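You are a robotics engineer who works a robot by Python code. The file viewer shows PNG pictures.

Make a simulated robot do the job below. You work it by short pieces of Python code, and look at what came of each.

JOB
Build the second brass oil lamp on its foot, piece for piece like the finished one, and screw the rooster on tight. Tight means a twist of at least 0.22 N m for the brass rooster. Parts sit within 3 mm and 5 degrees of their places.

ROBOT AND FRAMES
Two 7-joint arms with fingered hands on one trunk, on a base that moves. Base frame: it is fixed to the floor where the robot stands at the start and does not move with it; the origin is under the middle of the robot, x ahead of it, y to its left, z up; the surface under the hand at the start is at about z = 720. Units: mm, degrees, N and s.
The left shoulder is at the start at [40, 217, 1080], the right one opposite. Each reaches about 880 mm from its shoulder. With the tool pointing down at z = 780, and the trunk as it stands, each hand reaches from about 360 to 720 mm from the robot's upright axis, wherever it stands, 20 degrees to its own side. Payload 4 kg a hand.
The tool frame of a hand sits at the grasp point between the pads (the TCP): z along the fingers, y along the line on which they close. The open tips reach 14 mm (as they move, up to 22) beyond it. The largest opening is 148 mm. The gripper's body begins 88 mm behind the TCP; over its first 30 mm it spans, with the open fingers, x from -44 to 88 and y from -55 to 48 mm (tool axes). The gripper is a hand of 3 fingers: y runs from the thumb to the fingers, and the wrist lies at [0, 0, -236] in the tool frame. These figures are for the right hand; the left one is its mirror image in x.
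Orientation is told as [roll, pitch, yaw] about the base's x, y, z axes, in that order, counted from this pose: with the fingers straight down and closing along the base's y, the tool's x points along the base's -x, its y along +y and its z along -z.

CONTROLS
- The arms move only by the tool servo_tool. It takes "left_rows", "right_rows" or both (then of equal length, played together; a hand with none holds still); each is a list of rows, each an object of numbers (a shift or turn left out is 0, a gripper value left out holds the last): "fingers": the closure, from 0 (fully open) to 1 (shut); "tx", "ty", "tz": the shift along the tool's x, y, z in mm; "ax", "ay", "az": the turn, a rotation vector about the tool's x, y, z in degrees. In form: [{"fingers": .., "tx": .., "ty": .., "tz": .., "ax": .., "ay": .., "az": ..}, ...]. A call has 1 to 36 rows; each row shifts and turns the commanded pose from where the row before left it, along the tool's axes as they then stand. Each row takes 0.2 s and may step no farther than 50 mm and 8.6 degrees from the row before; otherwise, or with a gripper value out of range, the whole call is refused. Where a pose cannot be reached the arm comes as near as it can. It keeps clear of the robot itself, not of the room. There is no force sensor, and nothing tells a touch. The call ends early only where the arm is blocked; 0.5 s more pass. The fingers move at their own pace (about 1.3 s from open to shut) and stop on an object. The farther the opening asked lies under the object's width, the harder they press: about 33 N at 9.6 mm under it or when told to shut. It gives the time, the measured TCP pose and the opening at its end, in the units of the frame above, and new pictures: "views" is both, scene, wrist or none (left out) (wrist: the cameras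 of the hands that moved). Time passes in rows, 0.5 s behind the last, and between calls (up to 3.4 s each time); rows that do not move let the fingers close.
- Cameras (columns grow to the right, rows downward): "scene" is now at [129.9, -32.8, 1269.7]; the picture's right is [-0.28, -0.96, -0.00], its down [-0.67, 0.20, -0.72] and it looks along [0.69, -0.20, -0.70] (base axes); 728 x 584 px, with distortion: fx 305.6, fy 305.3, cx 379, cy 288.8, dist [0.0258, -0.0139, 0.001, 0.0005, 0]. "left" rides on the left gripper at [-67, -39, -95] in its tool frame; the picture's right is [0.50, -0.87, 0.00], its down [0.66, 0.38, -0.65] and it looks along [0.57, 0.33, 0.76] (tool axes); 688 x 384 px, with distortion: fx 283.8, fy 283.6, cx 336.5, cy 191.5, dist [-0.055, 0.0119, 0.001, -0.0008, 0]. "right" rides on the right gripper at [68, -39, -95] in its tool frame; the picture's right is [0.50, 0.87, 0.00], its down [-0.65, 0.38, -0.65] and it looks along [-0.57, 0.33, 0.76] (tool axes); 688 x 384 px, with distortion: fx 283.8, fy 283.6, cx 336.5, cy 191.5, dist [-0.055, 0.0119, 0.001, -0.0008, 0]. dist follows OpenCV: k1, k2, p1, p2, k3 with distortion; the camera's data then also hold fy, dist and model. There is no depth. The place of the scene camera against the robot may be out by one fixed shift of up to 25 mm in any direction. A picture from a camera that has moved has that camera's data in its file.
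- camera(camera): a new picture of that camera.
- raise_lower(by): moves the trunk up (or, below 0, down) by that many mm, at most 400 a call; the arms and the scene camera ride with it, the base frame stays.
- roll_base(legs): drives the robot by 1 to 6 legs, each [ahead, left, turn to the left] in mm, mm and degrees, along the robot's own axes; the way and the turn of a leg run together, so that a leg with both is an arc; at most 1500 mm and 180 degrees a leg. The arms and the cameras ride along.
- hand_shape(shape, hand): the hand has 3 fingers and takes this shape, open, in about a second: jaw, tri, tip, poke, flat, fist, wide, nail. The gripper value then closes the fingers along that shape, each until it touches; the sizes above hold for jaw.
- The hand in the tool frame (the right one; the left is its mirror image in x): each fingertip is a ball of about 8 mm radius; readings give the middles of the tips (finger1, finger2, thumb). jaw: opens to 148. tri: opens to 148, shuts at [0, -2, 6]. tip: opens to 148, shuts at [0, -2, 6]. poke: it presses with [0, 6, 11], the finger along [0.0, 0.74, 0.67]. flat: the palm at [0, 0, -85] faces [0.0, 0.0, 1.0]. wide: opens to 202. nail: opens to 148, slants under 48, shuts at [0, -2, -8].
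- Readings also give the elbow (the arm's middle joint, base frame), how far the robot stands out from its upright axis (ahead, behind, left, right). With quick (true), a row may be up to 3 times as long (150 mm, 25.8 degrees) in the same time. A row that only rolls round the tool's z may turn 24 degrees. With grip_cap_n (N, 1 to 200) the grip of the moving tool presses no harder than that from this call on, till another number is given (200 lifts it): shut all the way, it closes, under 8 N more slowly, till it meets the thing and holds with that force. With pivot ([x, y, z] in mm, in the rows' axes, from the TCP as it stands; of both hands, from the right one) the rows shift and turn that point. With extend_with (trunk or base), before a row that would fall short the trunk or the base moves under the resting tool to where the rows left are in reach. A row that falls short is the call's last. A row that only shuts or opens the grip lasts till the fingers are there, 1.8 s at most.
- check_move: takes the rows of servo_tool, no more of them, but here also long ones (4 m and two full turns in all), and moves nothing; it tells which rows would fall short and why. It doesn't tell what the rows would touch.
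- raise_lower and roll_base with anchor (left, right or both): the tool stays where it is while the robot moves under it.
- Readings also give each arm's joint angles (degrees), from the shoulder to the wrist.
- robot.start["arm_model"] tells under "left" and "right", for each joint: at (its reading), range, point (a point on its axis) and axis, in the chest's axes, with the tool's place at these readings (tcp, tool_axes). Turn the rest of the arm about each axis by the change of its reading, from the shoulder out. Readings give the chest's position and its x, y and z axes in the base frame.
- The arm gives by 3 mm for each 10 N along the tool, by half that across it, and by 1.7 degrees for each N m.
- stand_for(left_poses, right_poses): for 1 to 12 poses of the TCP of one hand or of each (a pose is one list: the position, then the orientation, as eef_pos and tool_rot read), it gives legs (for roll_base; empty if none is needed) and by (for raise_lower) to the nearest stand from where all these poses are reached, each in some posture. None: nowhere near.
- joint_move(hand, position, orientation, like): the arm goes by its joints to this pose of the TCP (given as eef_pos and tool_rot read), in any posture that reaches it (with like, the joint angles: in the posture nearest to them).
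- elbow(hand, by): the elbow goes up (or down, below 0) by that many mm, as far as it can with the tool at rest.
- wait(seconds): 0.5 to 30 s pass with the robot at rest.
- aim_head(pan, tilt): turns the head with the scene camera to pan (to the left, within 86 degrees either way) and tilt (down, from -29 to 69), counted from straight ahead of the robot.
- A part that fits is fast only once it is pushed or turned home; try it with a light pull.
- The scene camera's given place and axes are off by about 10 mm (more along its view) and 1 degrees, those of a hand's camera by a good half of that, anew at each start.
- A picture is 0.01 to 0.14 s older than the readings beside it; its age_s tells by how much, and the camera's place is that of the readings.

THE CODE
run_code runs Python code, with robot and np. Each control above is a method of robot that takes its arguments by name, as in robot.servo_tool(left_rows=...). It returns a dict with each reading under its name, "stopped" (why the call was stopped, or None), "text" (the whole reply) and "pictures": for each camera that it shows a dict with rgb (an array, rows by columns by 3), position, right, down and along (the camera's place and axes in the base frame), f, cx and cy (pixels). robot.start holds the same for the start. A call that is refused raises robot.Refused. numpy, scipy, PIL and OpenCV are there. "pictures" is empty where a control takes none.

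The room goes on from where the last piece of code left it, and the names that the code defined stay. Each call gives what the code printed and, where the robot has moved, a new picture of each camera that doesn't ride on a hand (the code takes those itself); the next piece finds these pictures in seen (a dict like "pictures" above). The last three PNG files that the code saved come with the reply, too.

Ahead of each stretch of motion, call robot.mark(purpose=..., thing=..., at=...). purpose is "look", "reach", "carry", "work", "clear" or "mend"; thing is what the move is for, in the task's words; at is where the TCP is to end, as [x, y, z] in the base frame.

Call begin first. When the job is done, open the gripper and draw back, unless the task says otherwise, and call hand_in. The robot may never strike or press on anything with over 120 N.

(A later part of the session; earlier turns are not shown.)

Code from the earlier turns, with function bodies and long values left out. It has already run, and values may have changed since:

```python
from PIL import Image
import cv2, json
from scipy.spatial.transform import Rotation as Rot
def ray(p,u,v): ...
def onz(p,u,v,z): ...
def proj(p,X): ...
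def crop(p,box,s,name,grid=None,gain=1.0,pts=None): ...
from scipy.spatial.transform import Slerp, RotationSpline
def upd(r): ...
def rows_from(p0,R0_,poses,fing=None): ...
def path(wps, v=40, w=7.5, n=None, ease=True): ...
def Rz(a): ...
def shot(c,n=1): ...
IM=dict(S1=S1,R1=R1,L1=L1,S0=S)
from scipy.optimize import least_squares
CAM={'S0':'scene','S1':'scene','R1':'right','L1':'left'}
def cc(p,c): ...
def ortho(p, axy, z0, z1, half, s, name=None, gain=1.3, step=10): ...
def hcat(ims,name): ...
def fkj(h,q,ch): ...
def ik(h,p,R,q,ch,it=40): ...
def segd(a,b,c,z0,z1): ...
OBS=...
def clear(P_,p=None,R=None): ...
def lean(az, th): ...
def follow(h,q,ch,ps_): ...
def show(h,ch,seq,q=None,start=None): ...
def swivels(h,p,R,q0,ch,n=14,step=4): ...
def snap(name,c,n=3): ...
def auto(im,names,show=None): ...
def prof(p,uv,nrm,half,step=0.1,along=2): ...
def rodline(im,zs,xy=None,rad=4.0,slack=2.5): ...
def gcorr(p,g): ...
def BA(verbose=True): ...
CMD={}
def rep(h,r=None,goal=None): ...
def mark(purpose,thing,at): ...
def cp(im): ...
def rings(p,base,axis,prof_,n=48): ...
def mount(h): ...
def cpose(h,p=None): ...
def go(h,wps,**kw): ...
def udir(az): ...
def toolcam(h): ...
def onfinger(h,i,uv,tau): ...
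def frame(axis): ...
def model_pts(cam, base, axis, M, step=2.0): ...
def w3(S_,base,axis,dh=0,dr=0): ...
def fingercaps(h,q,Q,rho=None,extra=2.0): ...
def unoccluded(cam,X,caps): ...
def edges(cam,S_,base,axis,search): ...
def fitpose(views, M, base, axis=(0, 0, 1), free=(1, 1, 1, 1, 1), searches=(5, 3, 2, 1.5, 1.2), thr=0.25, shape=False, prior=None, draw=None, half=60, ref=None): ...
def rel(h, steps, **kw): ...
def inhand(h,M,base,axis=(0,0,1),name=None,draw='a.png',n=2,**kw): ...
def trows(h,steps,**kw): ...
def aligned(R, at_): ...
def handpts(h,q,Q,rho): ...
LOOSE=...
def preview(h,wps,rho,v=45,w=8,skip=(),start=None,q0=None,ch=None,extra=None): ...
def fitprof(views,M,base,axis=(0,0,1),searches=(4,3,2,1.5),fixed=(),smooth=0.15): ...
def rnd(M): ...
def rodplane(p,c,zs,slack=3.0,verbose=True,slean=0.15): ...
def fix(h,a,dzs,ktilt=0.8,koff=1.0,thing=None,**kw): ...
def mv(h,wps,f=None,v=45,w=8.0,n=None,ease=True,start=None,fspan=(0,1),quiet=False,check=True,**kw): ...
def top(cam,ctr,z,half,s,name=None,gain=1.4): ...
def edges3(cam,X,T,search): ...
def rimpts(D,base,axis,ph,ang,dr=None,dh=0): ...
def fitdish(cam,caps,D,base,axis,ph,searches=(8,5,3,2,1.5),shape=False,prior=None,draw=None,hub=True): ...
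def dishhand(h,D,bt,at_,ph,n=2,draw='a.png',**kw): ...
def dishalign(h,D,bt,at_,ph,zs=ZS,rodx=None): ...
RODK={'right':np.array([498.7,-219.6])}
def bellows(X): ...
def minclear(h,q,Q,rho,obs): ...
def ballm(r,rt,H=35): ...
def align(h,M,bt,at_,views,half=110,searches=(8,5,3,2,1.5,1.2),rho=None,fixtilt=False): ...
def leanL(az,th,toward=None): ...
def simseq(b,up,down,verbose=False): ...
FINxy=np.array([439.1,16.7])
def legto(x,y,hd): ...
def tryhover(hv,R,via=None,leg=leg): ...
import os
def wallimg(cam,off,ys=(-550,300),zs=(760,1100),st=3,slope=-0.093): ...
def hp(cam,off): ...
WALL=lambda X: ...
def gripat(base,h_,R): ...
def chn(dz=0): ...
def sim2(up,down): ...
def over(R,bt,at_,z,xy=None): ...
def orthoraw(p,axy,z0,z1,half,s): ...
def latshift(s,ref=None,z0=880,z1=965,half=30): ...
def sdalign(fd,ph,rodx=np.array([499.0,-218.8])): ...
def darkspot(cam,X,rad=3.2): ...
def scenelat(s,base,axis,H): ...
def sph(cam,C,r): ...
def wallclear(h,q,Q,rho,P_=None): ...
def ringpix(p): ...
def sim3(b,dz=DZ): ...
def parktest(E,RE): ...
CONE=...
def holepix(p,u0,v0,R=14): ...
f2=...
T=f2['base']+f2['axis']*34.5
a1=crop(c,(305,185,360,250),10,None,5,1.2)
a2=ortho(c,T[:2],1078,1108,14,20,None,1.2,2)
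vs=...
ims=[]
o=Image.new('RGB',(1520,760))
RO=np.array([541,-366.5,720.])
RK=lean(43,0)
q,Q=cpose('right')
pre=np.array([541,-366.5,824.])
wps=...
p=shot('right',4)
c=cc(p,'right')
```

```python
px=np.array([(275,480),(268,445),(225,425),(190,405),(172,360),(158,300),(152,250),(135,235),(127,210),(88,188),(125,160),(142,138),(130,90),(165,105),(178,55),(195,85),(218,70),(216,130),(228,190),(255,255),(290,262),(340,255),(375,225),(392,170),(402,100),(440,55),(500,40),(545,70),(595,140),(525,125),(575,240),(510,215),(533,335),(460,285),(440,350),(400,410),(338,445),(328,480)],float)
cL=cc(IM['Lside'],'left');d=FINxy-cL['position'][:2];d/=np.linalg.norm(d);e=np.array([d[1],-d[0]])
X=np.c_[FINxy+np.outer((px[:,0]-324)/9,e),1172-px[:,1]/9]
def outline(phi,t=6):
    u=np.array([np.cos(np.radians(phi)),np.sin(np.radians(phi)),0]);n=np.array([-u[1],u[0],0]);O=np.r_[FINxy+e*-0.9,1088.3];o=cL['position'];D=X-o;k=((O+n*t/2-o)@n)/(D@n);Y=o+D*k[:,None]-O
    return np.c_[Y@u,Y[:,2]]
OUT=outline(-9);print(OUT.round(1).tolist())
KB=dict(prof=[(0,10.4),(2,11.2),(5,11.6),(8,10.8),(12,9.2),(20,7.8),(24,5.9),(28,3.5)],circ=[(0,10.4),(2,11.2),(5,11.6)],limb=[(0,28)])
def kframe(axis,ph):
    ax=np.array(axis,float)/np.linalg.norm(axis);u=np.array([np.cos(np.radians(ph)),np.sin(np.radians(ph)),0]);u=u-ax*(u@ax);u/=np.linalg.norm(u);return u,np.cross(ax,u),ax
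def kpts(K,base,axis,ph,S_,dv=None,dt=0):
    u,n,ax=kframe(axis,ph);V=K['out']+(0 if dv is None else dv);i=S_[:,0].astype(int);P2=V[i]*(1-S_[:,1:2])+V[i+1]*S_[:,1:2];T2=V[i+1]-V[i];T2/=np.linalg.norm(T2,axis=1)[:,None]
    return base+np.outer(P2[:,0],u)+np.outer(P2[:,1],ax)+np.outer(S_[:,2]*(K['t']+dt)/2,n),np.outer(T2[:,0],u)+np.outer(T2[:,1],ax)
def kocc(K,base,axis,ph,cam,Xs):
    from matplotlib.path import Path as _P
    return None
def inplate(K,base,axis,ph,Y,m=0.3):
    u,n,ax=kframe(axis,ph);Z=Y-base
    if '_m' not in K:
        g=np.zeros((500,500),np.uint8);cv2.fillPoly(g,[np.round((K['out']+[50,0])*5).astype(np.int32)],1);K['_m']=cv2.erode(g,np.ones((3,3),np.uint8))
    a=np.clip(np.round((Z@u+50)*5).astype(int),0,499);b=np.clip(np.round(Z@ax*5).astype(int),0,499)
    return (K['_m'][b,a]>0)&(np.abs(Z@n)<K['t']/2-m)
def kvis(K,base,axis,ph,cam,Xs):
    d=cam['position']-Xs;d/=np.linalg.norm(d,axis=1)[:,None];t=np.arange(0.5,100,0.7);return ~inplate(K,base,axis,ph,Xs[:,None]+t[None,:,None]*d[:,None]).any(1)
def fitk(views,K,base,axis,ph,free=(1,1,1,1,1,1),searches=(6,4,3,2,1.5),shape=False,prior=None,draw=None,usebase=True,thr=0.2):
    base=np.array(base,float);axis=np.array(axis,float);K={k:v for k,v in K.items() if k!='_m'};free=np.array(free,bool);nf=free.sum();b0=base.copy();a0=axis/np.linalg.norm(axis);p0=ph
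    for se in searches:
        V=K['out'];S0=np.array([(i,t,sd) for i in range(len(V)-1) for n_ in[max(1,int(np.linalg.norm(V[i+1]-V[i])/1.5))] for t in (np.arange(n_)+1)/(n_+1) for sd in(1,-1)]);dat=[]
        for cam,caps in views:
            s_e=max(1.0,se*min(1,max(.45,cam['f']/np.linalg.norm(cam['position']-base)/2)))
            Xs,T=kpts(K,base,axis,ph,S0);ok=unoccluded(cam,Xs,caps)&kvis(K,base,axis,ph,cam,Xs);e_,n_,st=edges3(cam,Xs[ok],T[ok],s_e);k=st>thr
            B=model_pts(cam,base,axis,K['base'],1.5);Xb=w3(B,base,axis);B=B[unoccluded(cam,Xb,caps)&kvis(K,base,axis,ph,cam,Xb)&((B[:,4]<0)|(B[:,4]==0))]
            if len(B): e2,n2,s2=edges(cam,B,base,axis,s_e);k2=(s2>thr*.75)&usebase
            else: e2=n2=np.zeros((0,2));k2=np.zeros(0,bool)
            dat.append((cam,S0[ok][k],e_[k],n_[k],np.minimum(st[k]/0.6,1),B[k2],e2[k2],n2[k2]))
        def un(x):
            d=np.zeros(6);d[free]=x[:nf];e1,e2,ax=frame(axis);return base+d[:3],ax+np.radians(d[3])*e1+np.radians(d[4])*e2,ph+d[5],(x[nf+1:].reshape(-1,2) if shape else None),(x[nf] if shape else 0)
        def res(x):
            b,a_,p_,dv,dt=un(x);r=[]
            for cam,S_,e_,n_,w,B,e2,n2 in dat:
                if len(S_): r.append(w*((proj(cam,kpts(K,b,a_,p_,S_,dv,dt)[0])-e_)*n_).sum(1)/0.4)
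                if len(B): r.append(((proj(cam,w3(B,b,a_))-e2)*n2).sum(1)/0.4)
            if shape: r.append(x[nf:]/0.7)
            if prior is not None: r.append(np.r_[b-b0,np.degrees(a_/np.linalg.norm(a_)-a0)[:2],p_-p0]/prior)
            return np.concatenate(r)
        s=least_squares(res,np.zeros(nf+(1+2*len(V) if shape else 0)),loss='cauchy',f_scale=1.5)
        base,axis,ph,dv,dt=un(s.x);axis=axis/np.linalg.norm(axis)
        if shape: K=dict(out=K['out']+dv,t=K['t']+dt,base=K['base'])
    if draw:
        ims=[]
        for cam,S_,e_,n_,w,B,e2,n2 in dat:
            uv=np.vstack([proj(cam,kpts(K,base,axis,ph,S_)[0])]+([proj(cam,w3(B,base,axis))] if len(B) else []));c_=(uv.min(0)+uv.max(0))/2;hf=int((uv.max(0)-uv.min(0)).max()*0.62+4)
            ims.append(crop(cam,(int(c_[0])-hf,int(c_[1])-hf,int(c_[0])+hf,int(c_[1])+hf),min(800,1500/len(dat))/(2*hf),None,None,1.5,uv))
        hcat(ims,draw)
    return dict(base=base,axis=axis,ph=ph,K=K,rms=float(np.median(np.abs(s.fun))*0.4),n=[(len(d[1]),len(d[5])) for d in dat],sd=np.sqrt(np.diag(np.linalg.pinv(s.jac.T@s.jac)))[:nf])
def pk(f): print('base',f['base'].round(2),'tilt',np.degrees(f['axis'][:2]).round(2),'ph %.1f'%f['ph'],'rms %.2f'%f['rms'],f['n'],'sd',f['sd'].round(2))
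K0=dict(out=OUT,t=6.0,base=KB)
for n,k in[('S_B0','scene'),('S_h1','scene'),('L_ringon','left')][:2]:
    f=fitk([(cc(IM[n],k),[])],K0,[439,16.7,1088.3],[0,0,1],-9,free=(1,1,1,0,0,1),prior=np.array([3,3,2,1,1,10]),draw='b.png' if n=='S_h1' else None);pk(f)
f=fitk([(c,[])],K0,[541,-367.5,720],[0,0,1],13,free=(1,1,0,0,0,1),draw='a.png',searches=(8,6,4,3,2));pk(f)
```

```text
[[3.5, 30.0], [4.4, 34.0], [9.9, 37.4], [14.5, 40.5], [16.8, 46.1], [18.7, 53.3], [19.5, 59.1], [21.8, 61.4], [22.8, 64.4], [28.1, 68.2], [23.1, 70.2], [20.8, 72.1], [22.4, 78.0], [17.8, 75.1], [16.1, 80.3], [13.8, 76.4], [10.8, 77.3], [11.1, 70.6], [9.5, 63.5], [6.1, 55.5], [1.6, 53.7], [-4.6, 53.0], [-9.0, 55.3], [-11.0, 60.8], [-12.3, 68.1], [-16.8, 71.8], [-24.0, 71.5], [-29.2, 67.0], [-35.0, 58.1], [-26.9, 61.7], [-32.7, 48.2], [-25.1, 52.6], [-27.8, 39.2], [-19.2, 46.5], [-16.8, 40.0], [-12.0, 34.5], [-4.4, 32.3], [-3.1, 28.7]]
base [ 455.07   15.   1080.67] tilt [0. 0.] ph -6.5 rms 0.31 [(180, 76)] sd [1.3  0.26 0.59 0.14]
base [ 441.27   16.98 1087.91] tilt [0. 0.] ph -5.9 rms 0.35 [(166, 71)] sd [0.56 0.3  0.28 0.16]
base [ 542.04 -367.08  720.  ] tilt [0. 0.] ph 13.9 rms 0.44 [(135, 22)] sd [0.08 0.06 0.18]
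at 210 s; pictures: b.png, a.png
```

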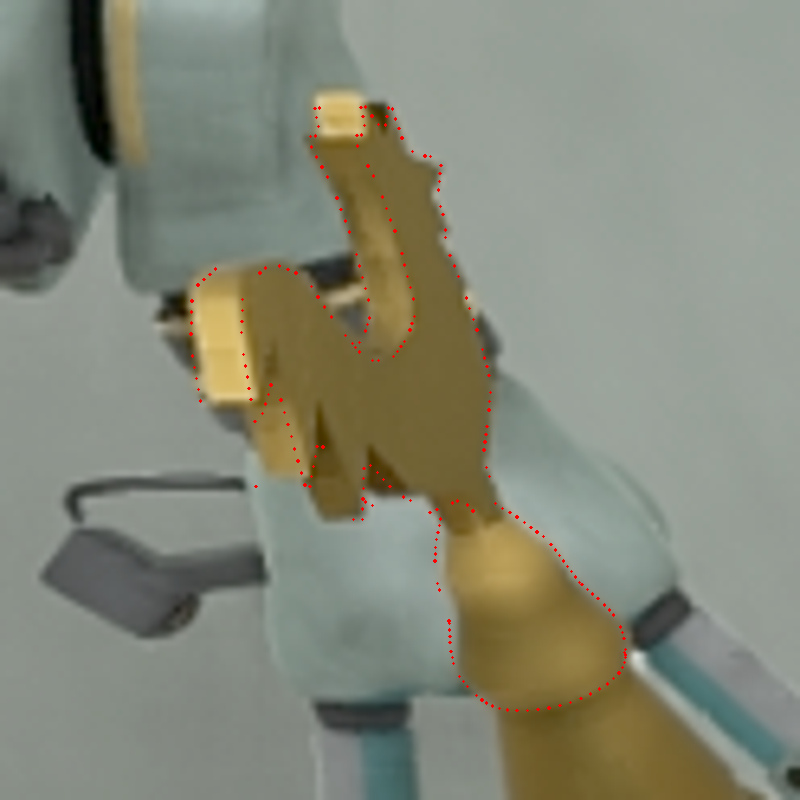

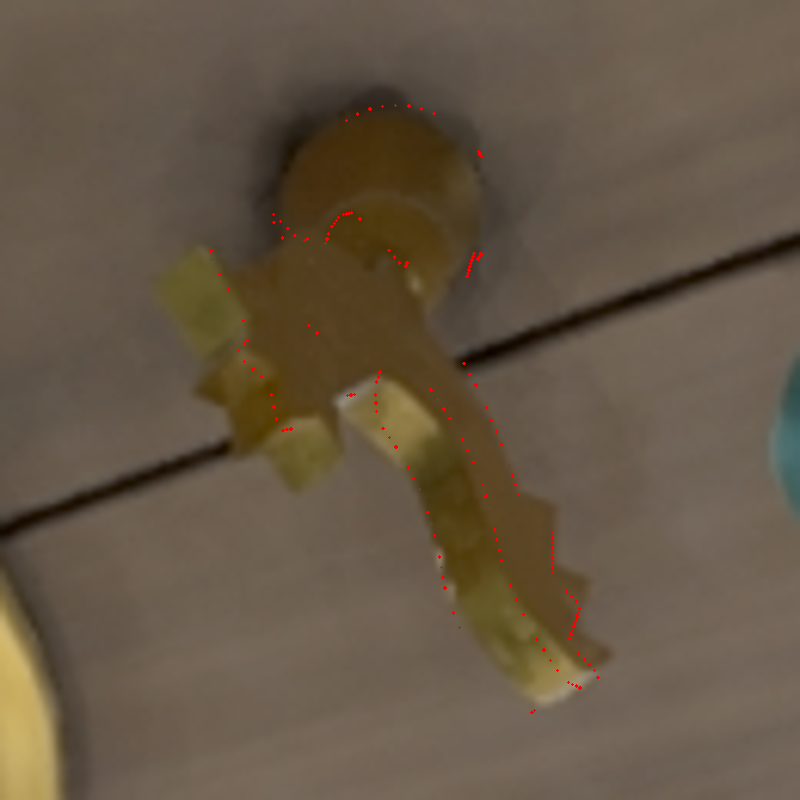

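```python
K0=dict(out=outline(-6),t=6.0,base=KB)
def kdraw(cam,K,base,axis,ph,name,box=None,gain=1.6):
    V=K['out'];S0=np.array([(i,t,sd) for i in range(len(V)-1) for n_ in[max(1,int(np.linalg.norm(V[i+1]-V[i])/0.8))] for t in (np.arange(n_))/(n_) for sd in(1,-1)]);base=np.array(base,float);axis=np.array(axis,float)
    Xs,T=kpts(K,base,axis,ph,S0);Xs=Xs[kvis(K,base,axis,ph,cam,Xs)];B=w3(model_pts(cam,base,axis,K['base'],1.0),base,axis);B=B[kvis(K,base,axis,ph,cam,B)];uv=proj(cam,np.vstack([Xs,B]))
    if box is None: c_=(uv.min(0)+uv.max(0))/2;hf=int((uv.max(0)-uv.min(0)).max()*0.62+4);box=(int(c_[0])-hf,int(c_[1])-hf,int(c_[0])+hf,int(c_[1])+hf)
    return crop(cam,box,750/(box[2]-box[0]),name,10,gain,uv)
p=shot('right',8);IM['R_k1']=p;c=cc(p,'right')
b0=onz(c,338.3,97.5,724)-[0,0,4];print(b0)
hcat([kdraw(c,K0,b0,[0,0,1],ph,None) for ph in(10,16)],'a.png')
```

```text
[ 542.13579555 -365.22457509  720.        ]
at 210 s; pictures: a.png
```

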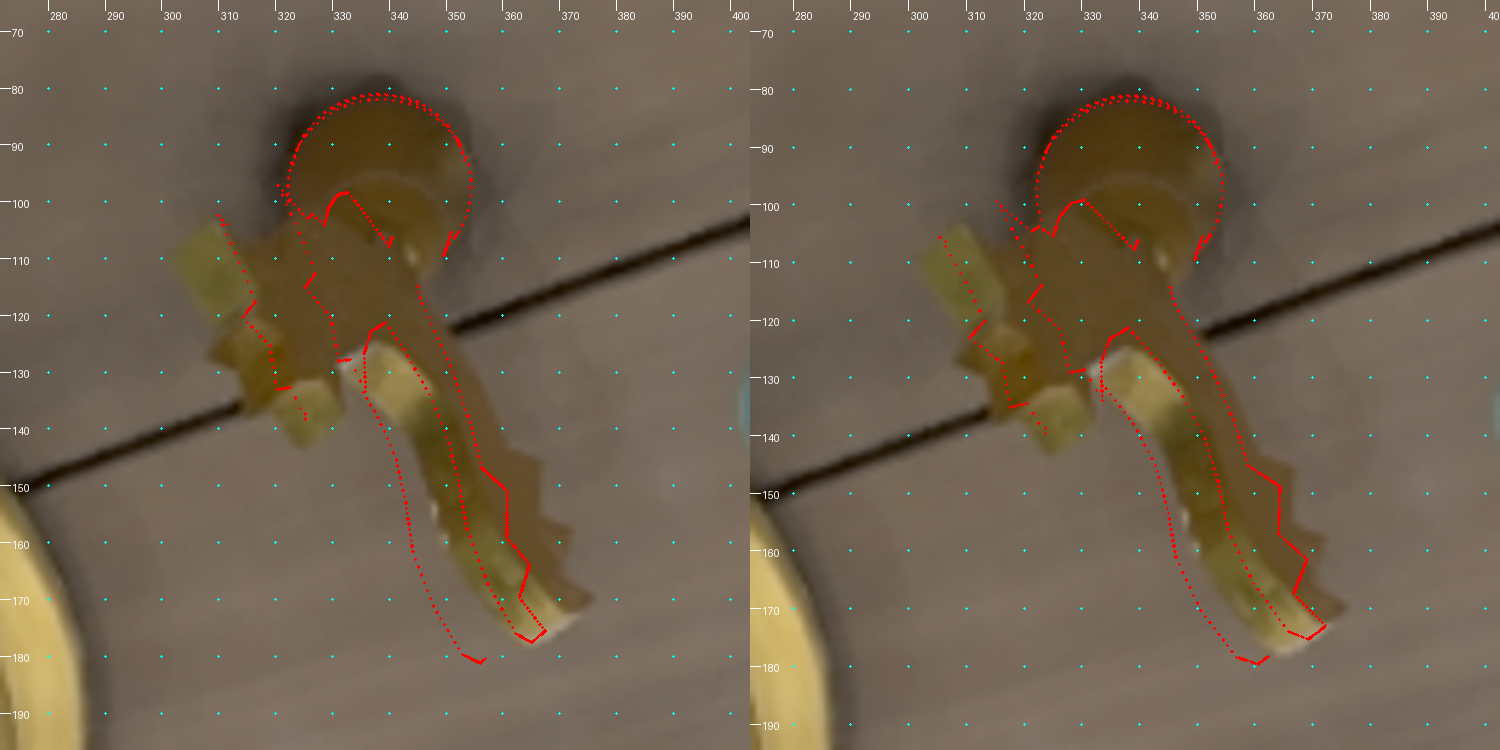

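```python
f=fitk([(c,[])],K0,b0,[0,0,1],21,free=(1,1,0,0,0,1),searches=(4,3,2,1.5),thr=0.12);pk(f)
g=fitk([(c,[])],K0,f['base'],[0,0,1],f['ph'],free=(1,1,0,0,0,1),searches=(3,2,1.5),thr=0.12,shape=True,prior=np.array([.3,.3,1,1,1,1]));pk(g);print(g['K']['t'])
hcat([kdraw(c,K0,f['base'],[0,0,1],f['ph'],None),kdraw(c,g['K'],g['base'],[0,0,1],g['ph'],None)],'a.png')
def kcloud(K,base,axis,ph):
    V=K['out'];S0=np.array([(i,t,sd) for i in range(len(V)-1) for t in(0,.25,.5,.75) for sd in(1,-1)]);return kpts(K,np.array(base,float),axis,ph,S0)[0]
def kclear(q,Q,rho,Xk):
    cp=fingercaps('right',q,Q,rho,extra=0.0);C=np.array([c_ for c_,_ in cp]);r_=np.array([x for _,x in cp]);return (np.linalg.norm(C[:,None]-Xk[None],axis=2)-r_[:,None]).min()
Xk=kcloud(g['K'],g['base'],[0,0,1],g['ph'])
for az in(43,48,51):
    print(az,[round(kclear(np.r_[g['base'][:2],z],lean(az,0),42,Xk),1) for z in range(820,730,-10)],[round(kclear(np.r_[g['base'][:2],734],lean(az,0),rho,Xk),1) for rho in(30,24,18,15)])
print('turning clearance',{rho:round(min(kclear(np.r_[g['base'][:2],734],lean(az,0),rho,Xk) for az in range(0,120,3)),1) for rho in(18,24,30,36,42,50)})
```

```text
base [ 542.11 -365.05  720.  ] tilt [0. 0.] ph 21.9 rms 0.32 [(167, 26)] sd [0.05 0.04 0.11]
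base [ 541.92 -365.3   720.  ] tilt [0. 0.] ph 22.3 rms 0.09 [(187, 25)] sd [0.08 0.05 0.16]
5.3545493276750316
43 [np.float64(17.0), np.float64(12.5), np.float64(9.2), np.float64(9.1), np.float64(12.7), np.float64(15.1), np.float64(16.3), np.float64(19.5), np.float64(16.3)] [np.float64(11.8), np.float64(10.1), np.float64(8.2), np.float64(7.3)]
48 [np.float64(17.8), np.float64(13.6), np.float64(10.7), np.float64(10.6), np.float64(12.3), np.float64(12.4), np.float64(14.3), np.float64(17.6), np.float64(17.2)] [np.float64(13.2), np.float64(11.5), np.float64(9.8), np.float64(8.9)]
51 [np.float64(18.5), np.float64(14.3), np.float64(11.7), np.float64(10.5), np.float64(10.6), np.float64(10.8), np.float64(13.2), np.float64(16.6), np.float64(17.8)] [np.float64(14.0), np.float64(12.3), np.float64(9.7), np.float64(8.4)]
turning clearance {18: np.float64(0.7), 24: np.float64(3.4), 30: np.float64(6.2), 36: np.float64(8.2), 42: np.float64(10.0), 50: np.float64(12.5)}
at 210 s; pictures: a.png
```

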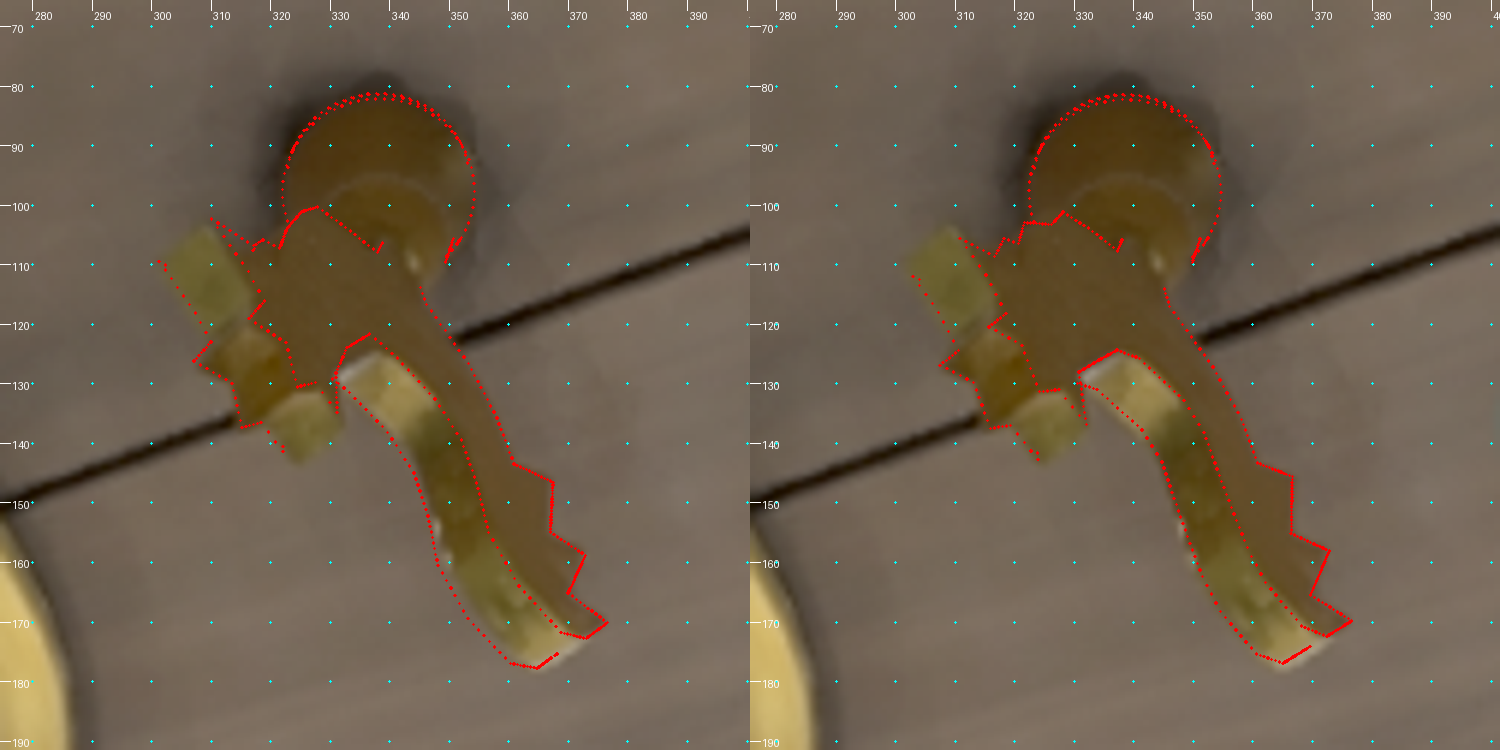

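```python
K1=g['K'];kb=g['base'];q,Q=cpose('right',p);RK=lean(49,0)
tgt=np.r_[kb[:2],735.5]-RK@np.array([0,-1.5,0])
mark('reach','brass rooster',tgt)
us=np.array([0.1,0.28,0.5,0.7,0.86,0.96,1.0]);sl=Slerp([0,1],Rot.from_matrix([Q,RK])) if 'Slerp' in globals() else None
from scipy.spatial.transform import Slerp
sl=Slerp([0,1],Rot.from_matrix(np.array([Q,RK])))
ps=[(np.r_[q[:2]+(tgt-q)[:2]*min(1,u*2.5),q[2]+(tgt[2]-q[2])*u],sl(min(1,u*2)).as_matrix()) for u in us]
r=upd(robot.servo_tool(right_rows=rows_from(q,Q,ps,[0.54,0.54,0.55,0.58,0.63,0.68,0.71])));CMD['right']=0.71;rep('right',r)
p=shot('right',8);IM['R_k2']=p;CAM['R_k2']='right';c=cc(p,'right');q,Q=cpose('right',p);caps=fingercaps('right',q,Q)
f=fitk([(c,caps)],K1,kb,[0,0,1],22.3,free=(1,1,1,0,0,1),searches=(12,8,6,4,3,2,1.5),thr=0.12);pk(f);print('in tool',(Q.T@(f['base']-q)).round(2))
kdraw(c,K1,f['base'],[0,0,1],f['ph'],'a.png');Image.fromarray(p['rgb']).resize((1376,768),Image.LANCZOS).save('l.png')
```

```text
t 211.6 stop None right [ 541.2 -367.1  736.6] [-0.3, 0.0, 138.9] open 44.5 tips [[21.7, 13.2, 4.3], [-23.1, 12.9, 3.3], [0.5, -28.2, 4.6]] q [63.7, 36.4, -102.8, 61.9, -114.6, 64.2, -36.7] elb [323.8, -452.3, 1133.3] chest [19.2, -40.2, 1280.7]
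base [ 543.11 -366.08  722.01] tilt [0. 0.] ph 22.1 rms 0.33 [(166, 62)] sd [0.13 0.03 0.1  0.11]
in tool [ 1.49 -2.27 14.96]
at 212 s; pictures: scene, a.png, l.png
```

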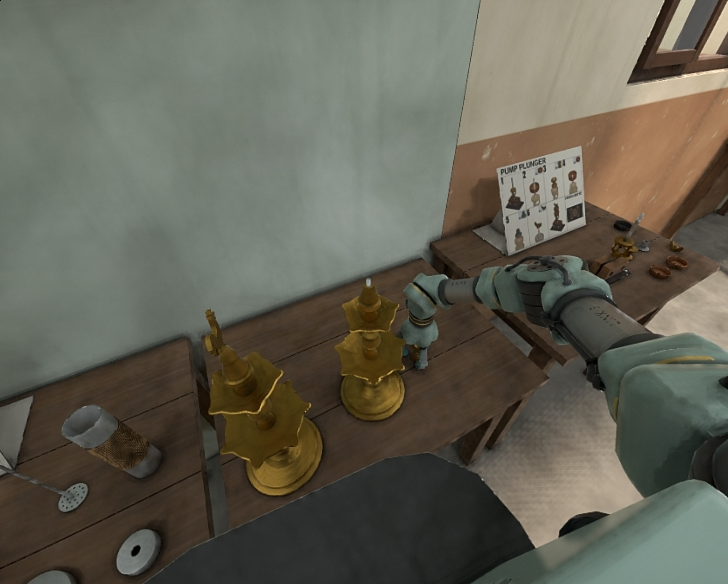

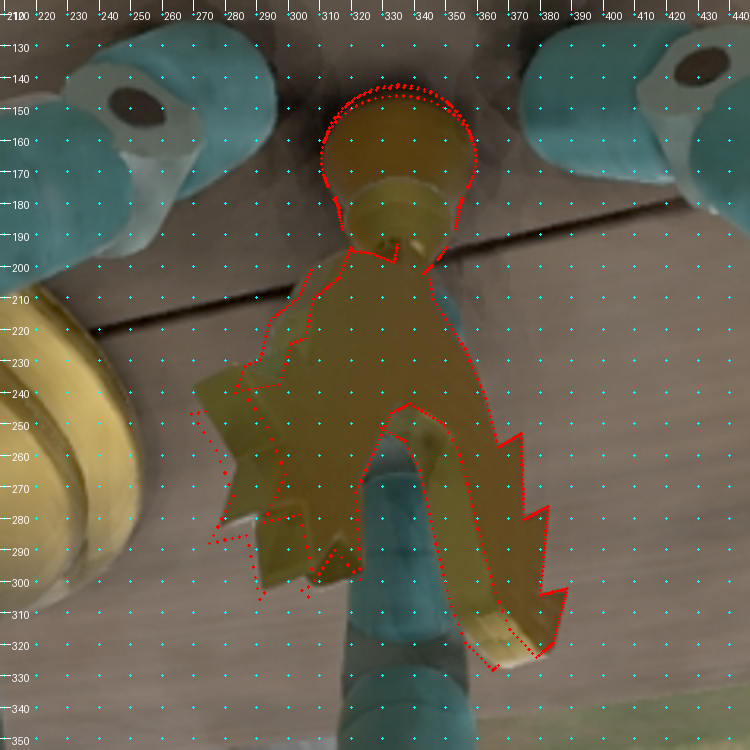

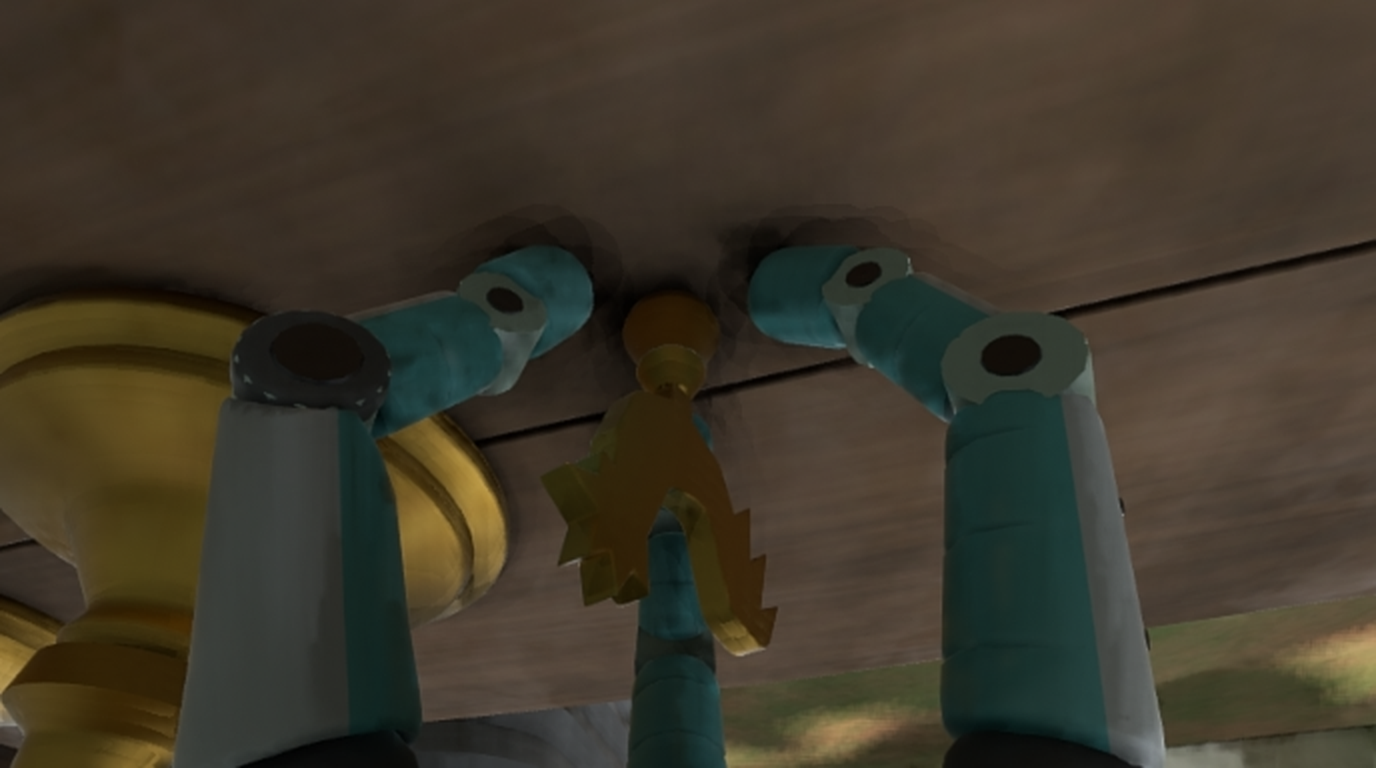

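```python
g=fitk([(c,caps)],K1,f['base'],[0,0,1],f['ph'],free=(1,1,1,0,0,1),searches=(4,3,2,1.5,1.5),thr=0.12,shape=True,prior=np.array([.2,.2,.2,1,1,.3]));pk(g);K2=g['K'];print(K2['t'])
t_=fitk([(c,caps)],K2,g['base'],[0,0,1],g['ph'],searches=(2,1.5),thr=0.12);pk(t_)
kdraw(c,K2,g['base'],[0,0,1],g['ph'],'b.png')
def khand(prev,n=4,searches=(10,8,6,4,3,2,1.5),draw='a.png',K=None,**kw):
    p=shot('right',n);c=cc(p,'right');q,Q=cpose('right',p);caps=fingercaps('right',q,Q);u=Q@prev['ut']
    f=fitk([(c,caps)],K or K2,q+Q@prev['bt'],Q@prev['at'],np.degrees(np.arctan2(u[1],u[0])),searches=searches,thr=0.12,**kw)
    f['bt']=Q.T@(f['base']-q);f['at']=Q.T@f['axis'];f['ut']=Q.T@kframe(f['axis'],f['ph'])[0];f['p']=p;f['pose']=(q,Q);f['rel']=np.degrees(np.arctan2(f['ut'][1],f['ut'][0]))
    pk(f);print('   in tool',f['bt'].round(2),f['at'].round(4),'rel %.1f'%f['rel'])
    if draw: kdraw(c,K or K2,f['base'],f['axis'],f['ph'],draw)
    return f
k0=dict(bt=Q.T@(g['base']-q),at=Q.T@[0,0,1],ut=Q.T@kframe([0,0,1],g['ph'])[0])
r=trows('right',[((0,0,0),0.78),((0,0,0),1.0)],grip_cap_n=8)
k1=khand(k0)
```

```text
base [ 541.52 -365.84  720.  ] tilt [0. 0.] ph 22.1 rms 0.08 [(206, 61)] sd [0.19 0.05 0.22 0.16]
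5.4612353547280525
base [ 541.47 -365.84  719.97] tilt [0.01 0.01] ph 22.1 rms 0.11 [(204, 61)] sd [0.1  0.05 0.07 0.06 0.05 0.06]
t 213.4 stop None right [ 541.1 -367.2  736.7] [-0.3, 0.0, 138.9] open 15.7 tips [[12.9, 6.7, 4.6], [-14.0, 8.1, 6.5], [-0.4, -15.2, 4.8]] q [63.8, 36.4, -102.8, 61.9, -114.6, 64.3, -36.7] elb [323.8, -452.3, 1133.3] chest [19.2, -40.2, 1280.7]
base [ 541.27 -365.86  719.79] tilt [ 0.18 -0.05] ph 22.4 rms 0.12 [(204, 16)] sd [0.11 0.07 0.08 0.06 0.07 0.07]
   in tool [-0.03 -1.38 17.19] [ 0.0046 -0.0072 -1.    ] rel -63.6
at 213 s; pictures: scene, b.png, a.png
```

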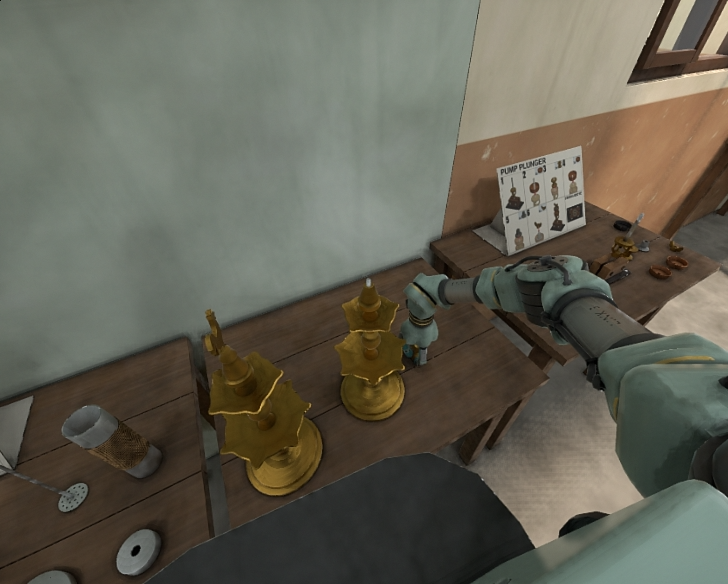

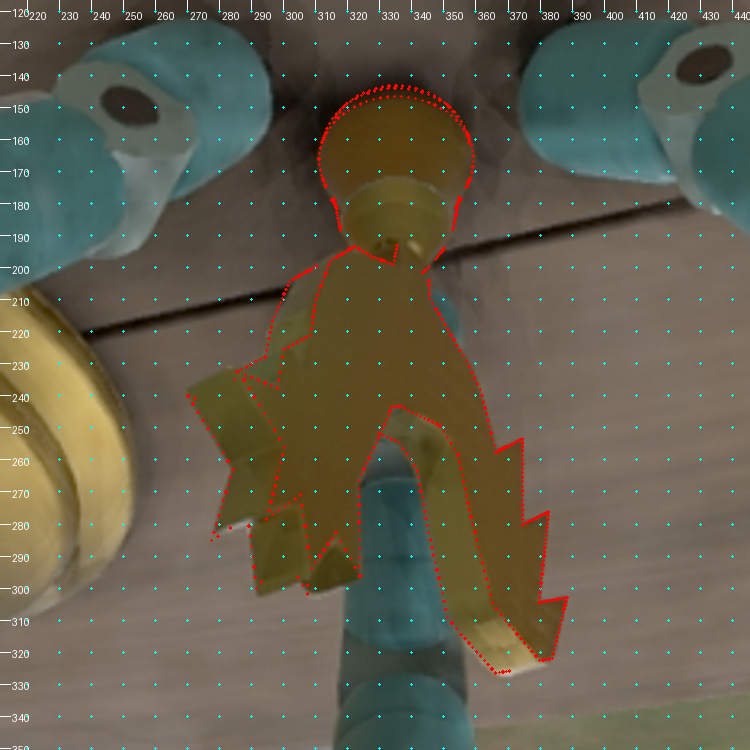

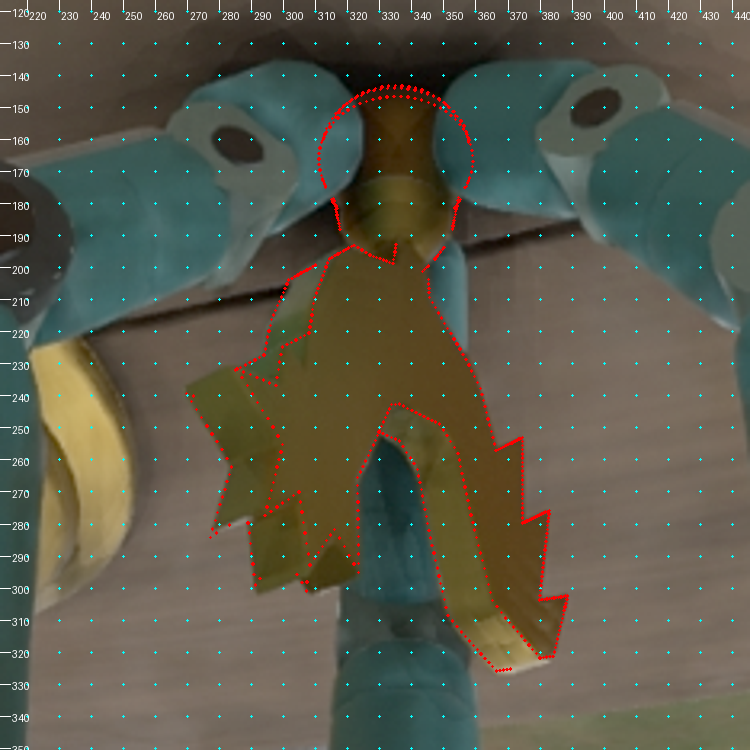

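```python
q,Q=cpose('right');mark('carry','brass rooster',q+[0,0,16])
r=trows('right',[((0,0,0),1.0)],grip_cap_n=12)
r=rel('right',[((0,0,3),None),((0,-1,5),None),((0,-2,8),None)])
k2=khand(k1)
```

```text
t 213.8 stop None right [ 541.1 -367.1  736.6] [-0.3, 0.0, 138.9] open 15.8 tips [[12.9, 6.7, 4.6], [-14.0, 8.1, 6.5], [-0.4, -15.2, 4.8]] q [63.7, 36.4, -102.8, 61.9, -114.6, 64.3, -36.7] elb [323.8, -452.3, 1133.3] chest [19.2, -40.2, 1280.7]
t 215.0 stop None right [ 541.1 -370.6  752. ] [-0.3, 0.0, 138.9] open 15.6 tips [[12.9, 6.7, 4.6], [-13.6, 7.6, 6.3], [-0.4, -15.2, 4.8]] q [65.5, 38.0, -103.2, 64.7, -115.1, 65.6, -36.1] elb [323.9, -463.0, 1145.2] chest [19.3, -40.3, 1280.7]
  cam-pose [ 541.2 -370.7  751.7] moved [ 0.9 -3.8 14.7]
base [ 542.3  -369.76  734.43] tilt [-0.37  0.91] ph 23.1 rms 0.20 [(203, 19)] sd [0.14 0.09 0.09 0.07 0.09 0.08]
   in tool [ 0.23 -1.38 17.23] [-0.0136 -0.0114 -0.9998] rel -64.2
at 215 s; pictures: scene, a.png
```

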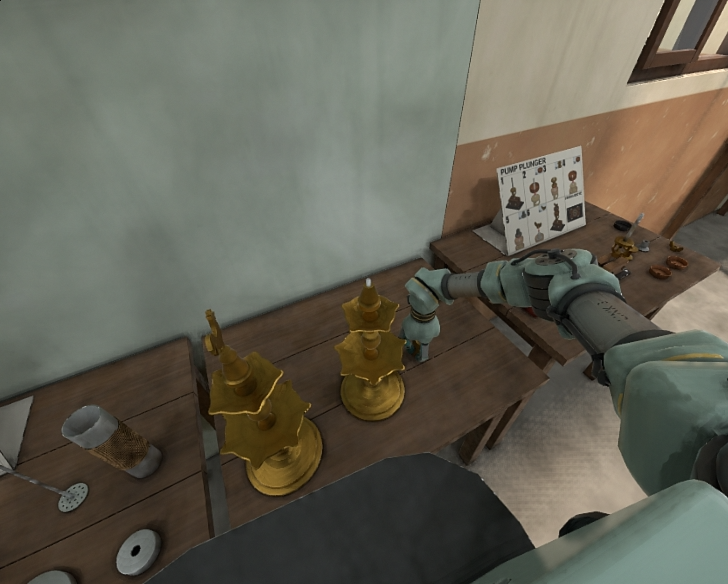

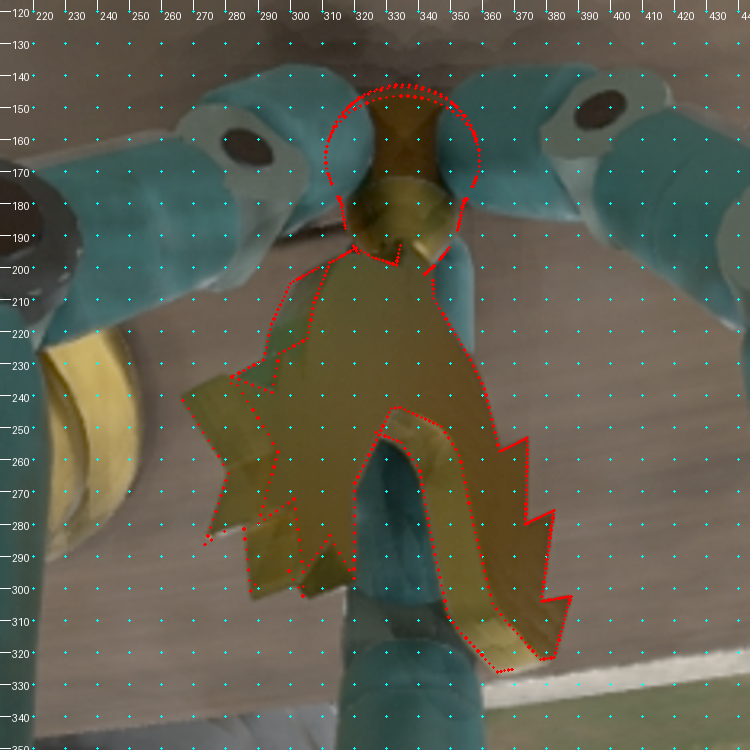

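```python
LOOSE.pop('rooster',None)
W=over(lean(100,0),k2['bt'],k2['at'],1116.5,np.array([499.5,-220.5]))
wps=[(np.array([545,-385,860.]),lean(55,0)),(np.array([542,-372,1040.]),lean(72,0)),(np.array([525,-305,1136.]),lean(88,0)),W]
j=preview('right',wps,16,v=36,extra=[((0,-1,8),11)])
```

```text
0 [ 542. -374.  768.] hand {'rod': 17} low 749 arm {'rod': 40} q [  67   39 -104   67 -115   67  -37] e0
1 [ 544. -380.  801.] hand {'rod': 23} low 782 arm {'rod': 53} q [  71   42 -104   71 -115   71  -39] e0
2 [ 545. -384.  835.] hand {'rod': 42} low 815 arm {'rod': 57} q [  76   44 -105   75 -115   74  -41] e0
3 [ 545. -385.  869.] hand {} low 849 arm {'rod': 62} q [  80   46 -106   79 -115   78  -43] e0
4 [ 545. -384.  902.] hand {} low 883 arm {} q [  84   47 -107   82 -115   81  -47] e0
5 [ 544. -383.  936.] hand {} low 917 arm {} q [  88   48 -107   85 -114   85  -50] e0
6 [ 544. -380.  970.] hand {} low 950 arm {} q [  93   49 -108   87 -114   88  -54] e0
7 [ 543. -377. 1003.] hand {} low 984 arm {} q [  97   49 -108   89 -113   92  -58] e0
8 [ 542. -372. 1037.] hand {} low 1017 arm {} q [ 101   49 -108   90 -112   96  -63] e0
9 [ 540. -364. 1069.] hand {} low 1050 arm {} q [ 105   49 -109   91 -111   99  -67] e0
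10 [ 536. -348. 1099.] hand {} low 1080 arm {} q [ 109   47 -109   92 -110  102  -70] e0
11 [ 531. -328. 1125.] hand {} low 1106 arm {} q [ 111   46 -108   93 -109  105  -73] e0
12 [ 523. -298. 1136.] hand {} low 1116 arm {} q [ 112   43 -107   96 -107  105  -74] e0
13 [ 513. -266. 1136.] hand {'rod': 31} low 1116 arm {} q [ 112   41 -106   98 -107  105  -73] e0
14 [ 503. -233. 1134.] hand {'rod': 15} low 1115 arm {} q [ 111   38 -104  100 -106  104  -72] e0
15 [ 500. -222. 1134.] hand {'rod': 12} low 1114 arm {} q [ 111   37 -104  101 -106  104  -71] e0
at 215 s; pictures: none, as the robot has not moved
```

```python
SREF=shot('scene',8);P0REF=rodplane(SREF,'scene',[1092,1094,1096,1098])[0]
mark('carry','brass rooster',W[0])
r=go('right',wps,v=36)
k3=khand(k2);s=shot('scene',8);print(latshift(s,z0=850,z1=935,half=60))
Image.fromarray(k3['p']['rgb']).resize((1376,768),Image.LANCZOS).save('l.png')
cs=cc(s,'scene');ortho(cs,P0REF[:2],1060,1210,45,6,'b.png',1.3,10)
```

```text
rod scene at tip [ 499.14 -218.14] lean -0.00 res [ 0.09 -0.   -0.   -0.  ]
t 218.8 stop None right [ 501.6 -221.4 1132.8] [-0.6, -1.1, -169.9] open 15.6 tips [[11.2, 6.6, 5.1], [-12.7, 7.6, 4.6], [-0.4, -15.2, 4.8]] q [110.9, 36.2, -104.4, 101.3, -105.0, 102.9, -70.6] elb [339.7, -448.5, 1381.8] chest [19.2, -40.3, 1281.2]
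  cam-pose [ 501.3 -219.6 1132. ] err [ 1.6  2.4 -1.8] [0.15 0.27 0.06]
base [ 501.27 -217.87 1114.67] tilt [0.46 0.57] ph 74.3 rms 0.21 [(201, 16)] sd [0.14 0.12 0.09 0.11 0.06 0.09]
   in tool [ 0.55 -1.46 17.31] [-0.0083 -0.0232 -0.9997] rel -64.2
(np.float64(-0.2), np.float64(0.0), np.float32(0.9818086))
at 219 s; pictures: scene, a.png, l.png, b.png
```

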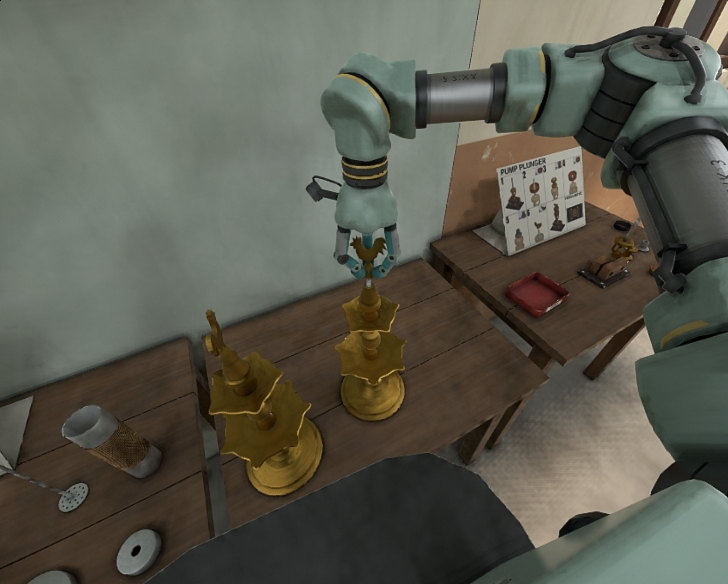

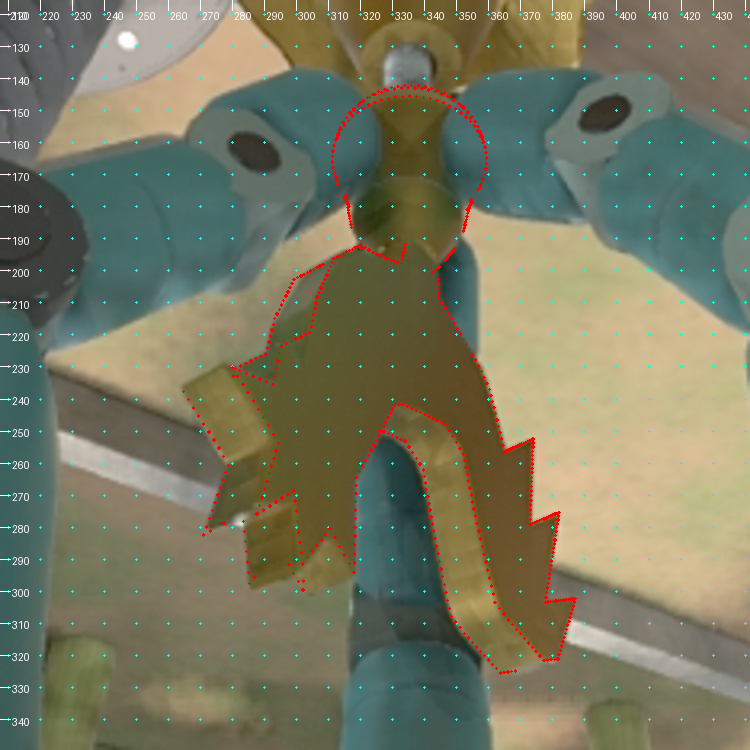

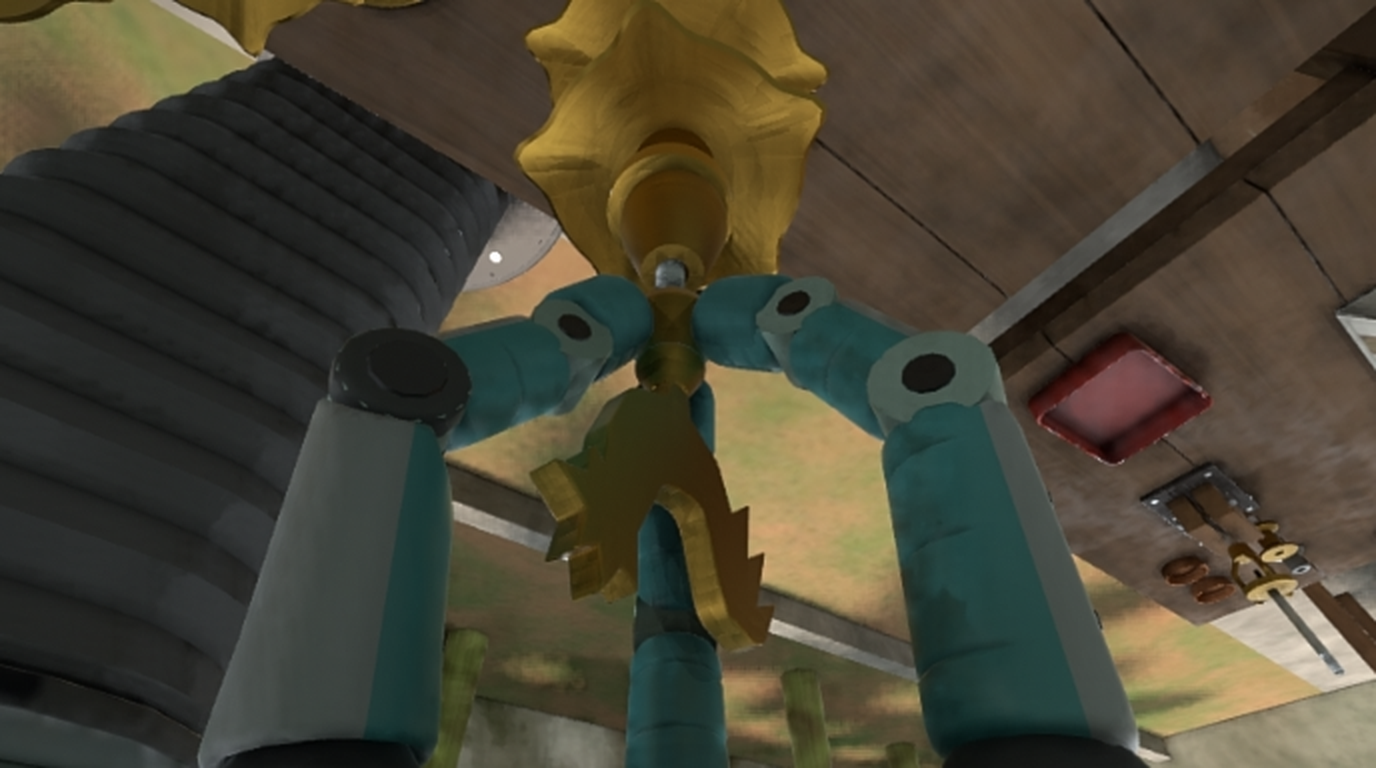

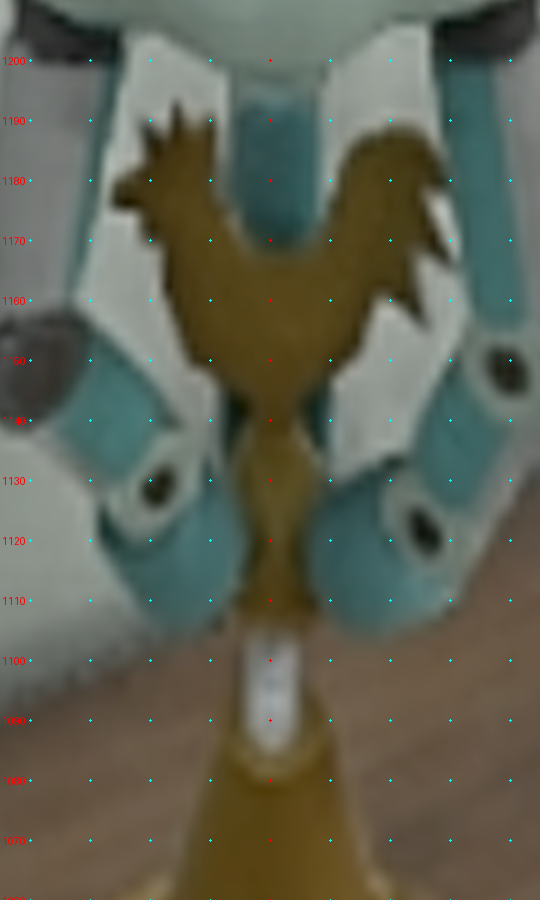

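```python
def kalign(k,zs=(1092,1094,1096),zb=(1090,1092,1094,1096)):
    q,Q=k['pose'];p=k['p'];c=cc(p,'right');caps=fingercaps('right',q,Q);kc=[(k['base']+k['axis']*h_,12.5) for h_ in(3,8,14,20)]
    P0,ax,n,cam=rodplane(p,'right',list(zs));l1=(k['base']-P0)@n
    fc_=fitpose([(c,caps+kc)],CONE,np.r_[P0[:2],1054.3],free=(1,1,0,0,0),searches=(6,4,3,2,1.5),draw='_1.png',half=70);print('  cone by hand camera',fc_['base'].round(2),'rms %.2f'%fc_['rms'],fc_['n'],'-> off',(k['base']-fc_['base'])[:2].round(2),'lat %.2f'%((k['base']-fc_['base'])@n))
    s=shot('scene',10);P1,ax1,n1,cs=rodplane(s,'scene',list(zb));ls=latshift(s,z0=850,z1=935,half=60)
    g=fitk([(cs,caps)],K2,k['base']+[0,0,-1.5],k['axis'],k['ph'],free=(1,1,1,1,1,0),searches=(8,6,4,3,2,1.5),prior=np.array([2,2,2,.7,.7,1]),usebase=False);pk(g)
    l2=(g['base']-P1)@n1;l2b=(g['base']-P0REF)@n1-ls[0]
    hcat([Image.open('_1.png'),kdraw(cs,K2,g['base'],g['axis'],g['ph'],None)],'b.png');os.remove('_1.png')
    off=np.linalg.solve(np.array([n[:2],n1[:2]]),[l1,(l2+l2b)/2]);print('  lat hand %.2f scene %.2f %.2f'%(l1,l2,l2b),'scene lat tilt %.2f (hand %.2f)'%(np.degrees(g['axis']@n1),np.degrees(k['axis']@n1)),'offset',off.round(2))
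    k['off']=off;k['tilt']=np.degrees(k['axis'][:2]);return k
k3=kalign(k3)
```

```text
rod right at tip [ 500.13 -222.77] lean -0.00 res [ 0.01  0.   -0.01]
  cone by hand camera [ 497.72 -222.77 1054.3 ] rms 0.35 [51] -> off [3.55 4.9 ] lat -1.38
  rod scene at tip [ 499.07 -218.33] lean 0.00 res [ 0.  0. -0. -0.]
base [ 511.95 -225.69 1097.38] tilt [ 9.74 -0.98] ph 74.3 rms 0.30 [(150, 0)] sd [2.18 0.96 1.63 2.08 0.48]
  lat hand -2.96 scene -2.38 -2.39 scene lat tilt 2.49 (hand 0.70) offset [-5.21 -0.59]
at 219 s; pictures: b.png
```

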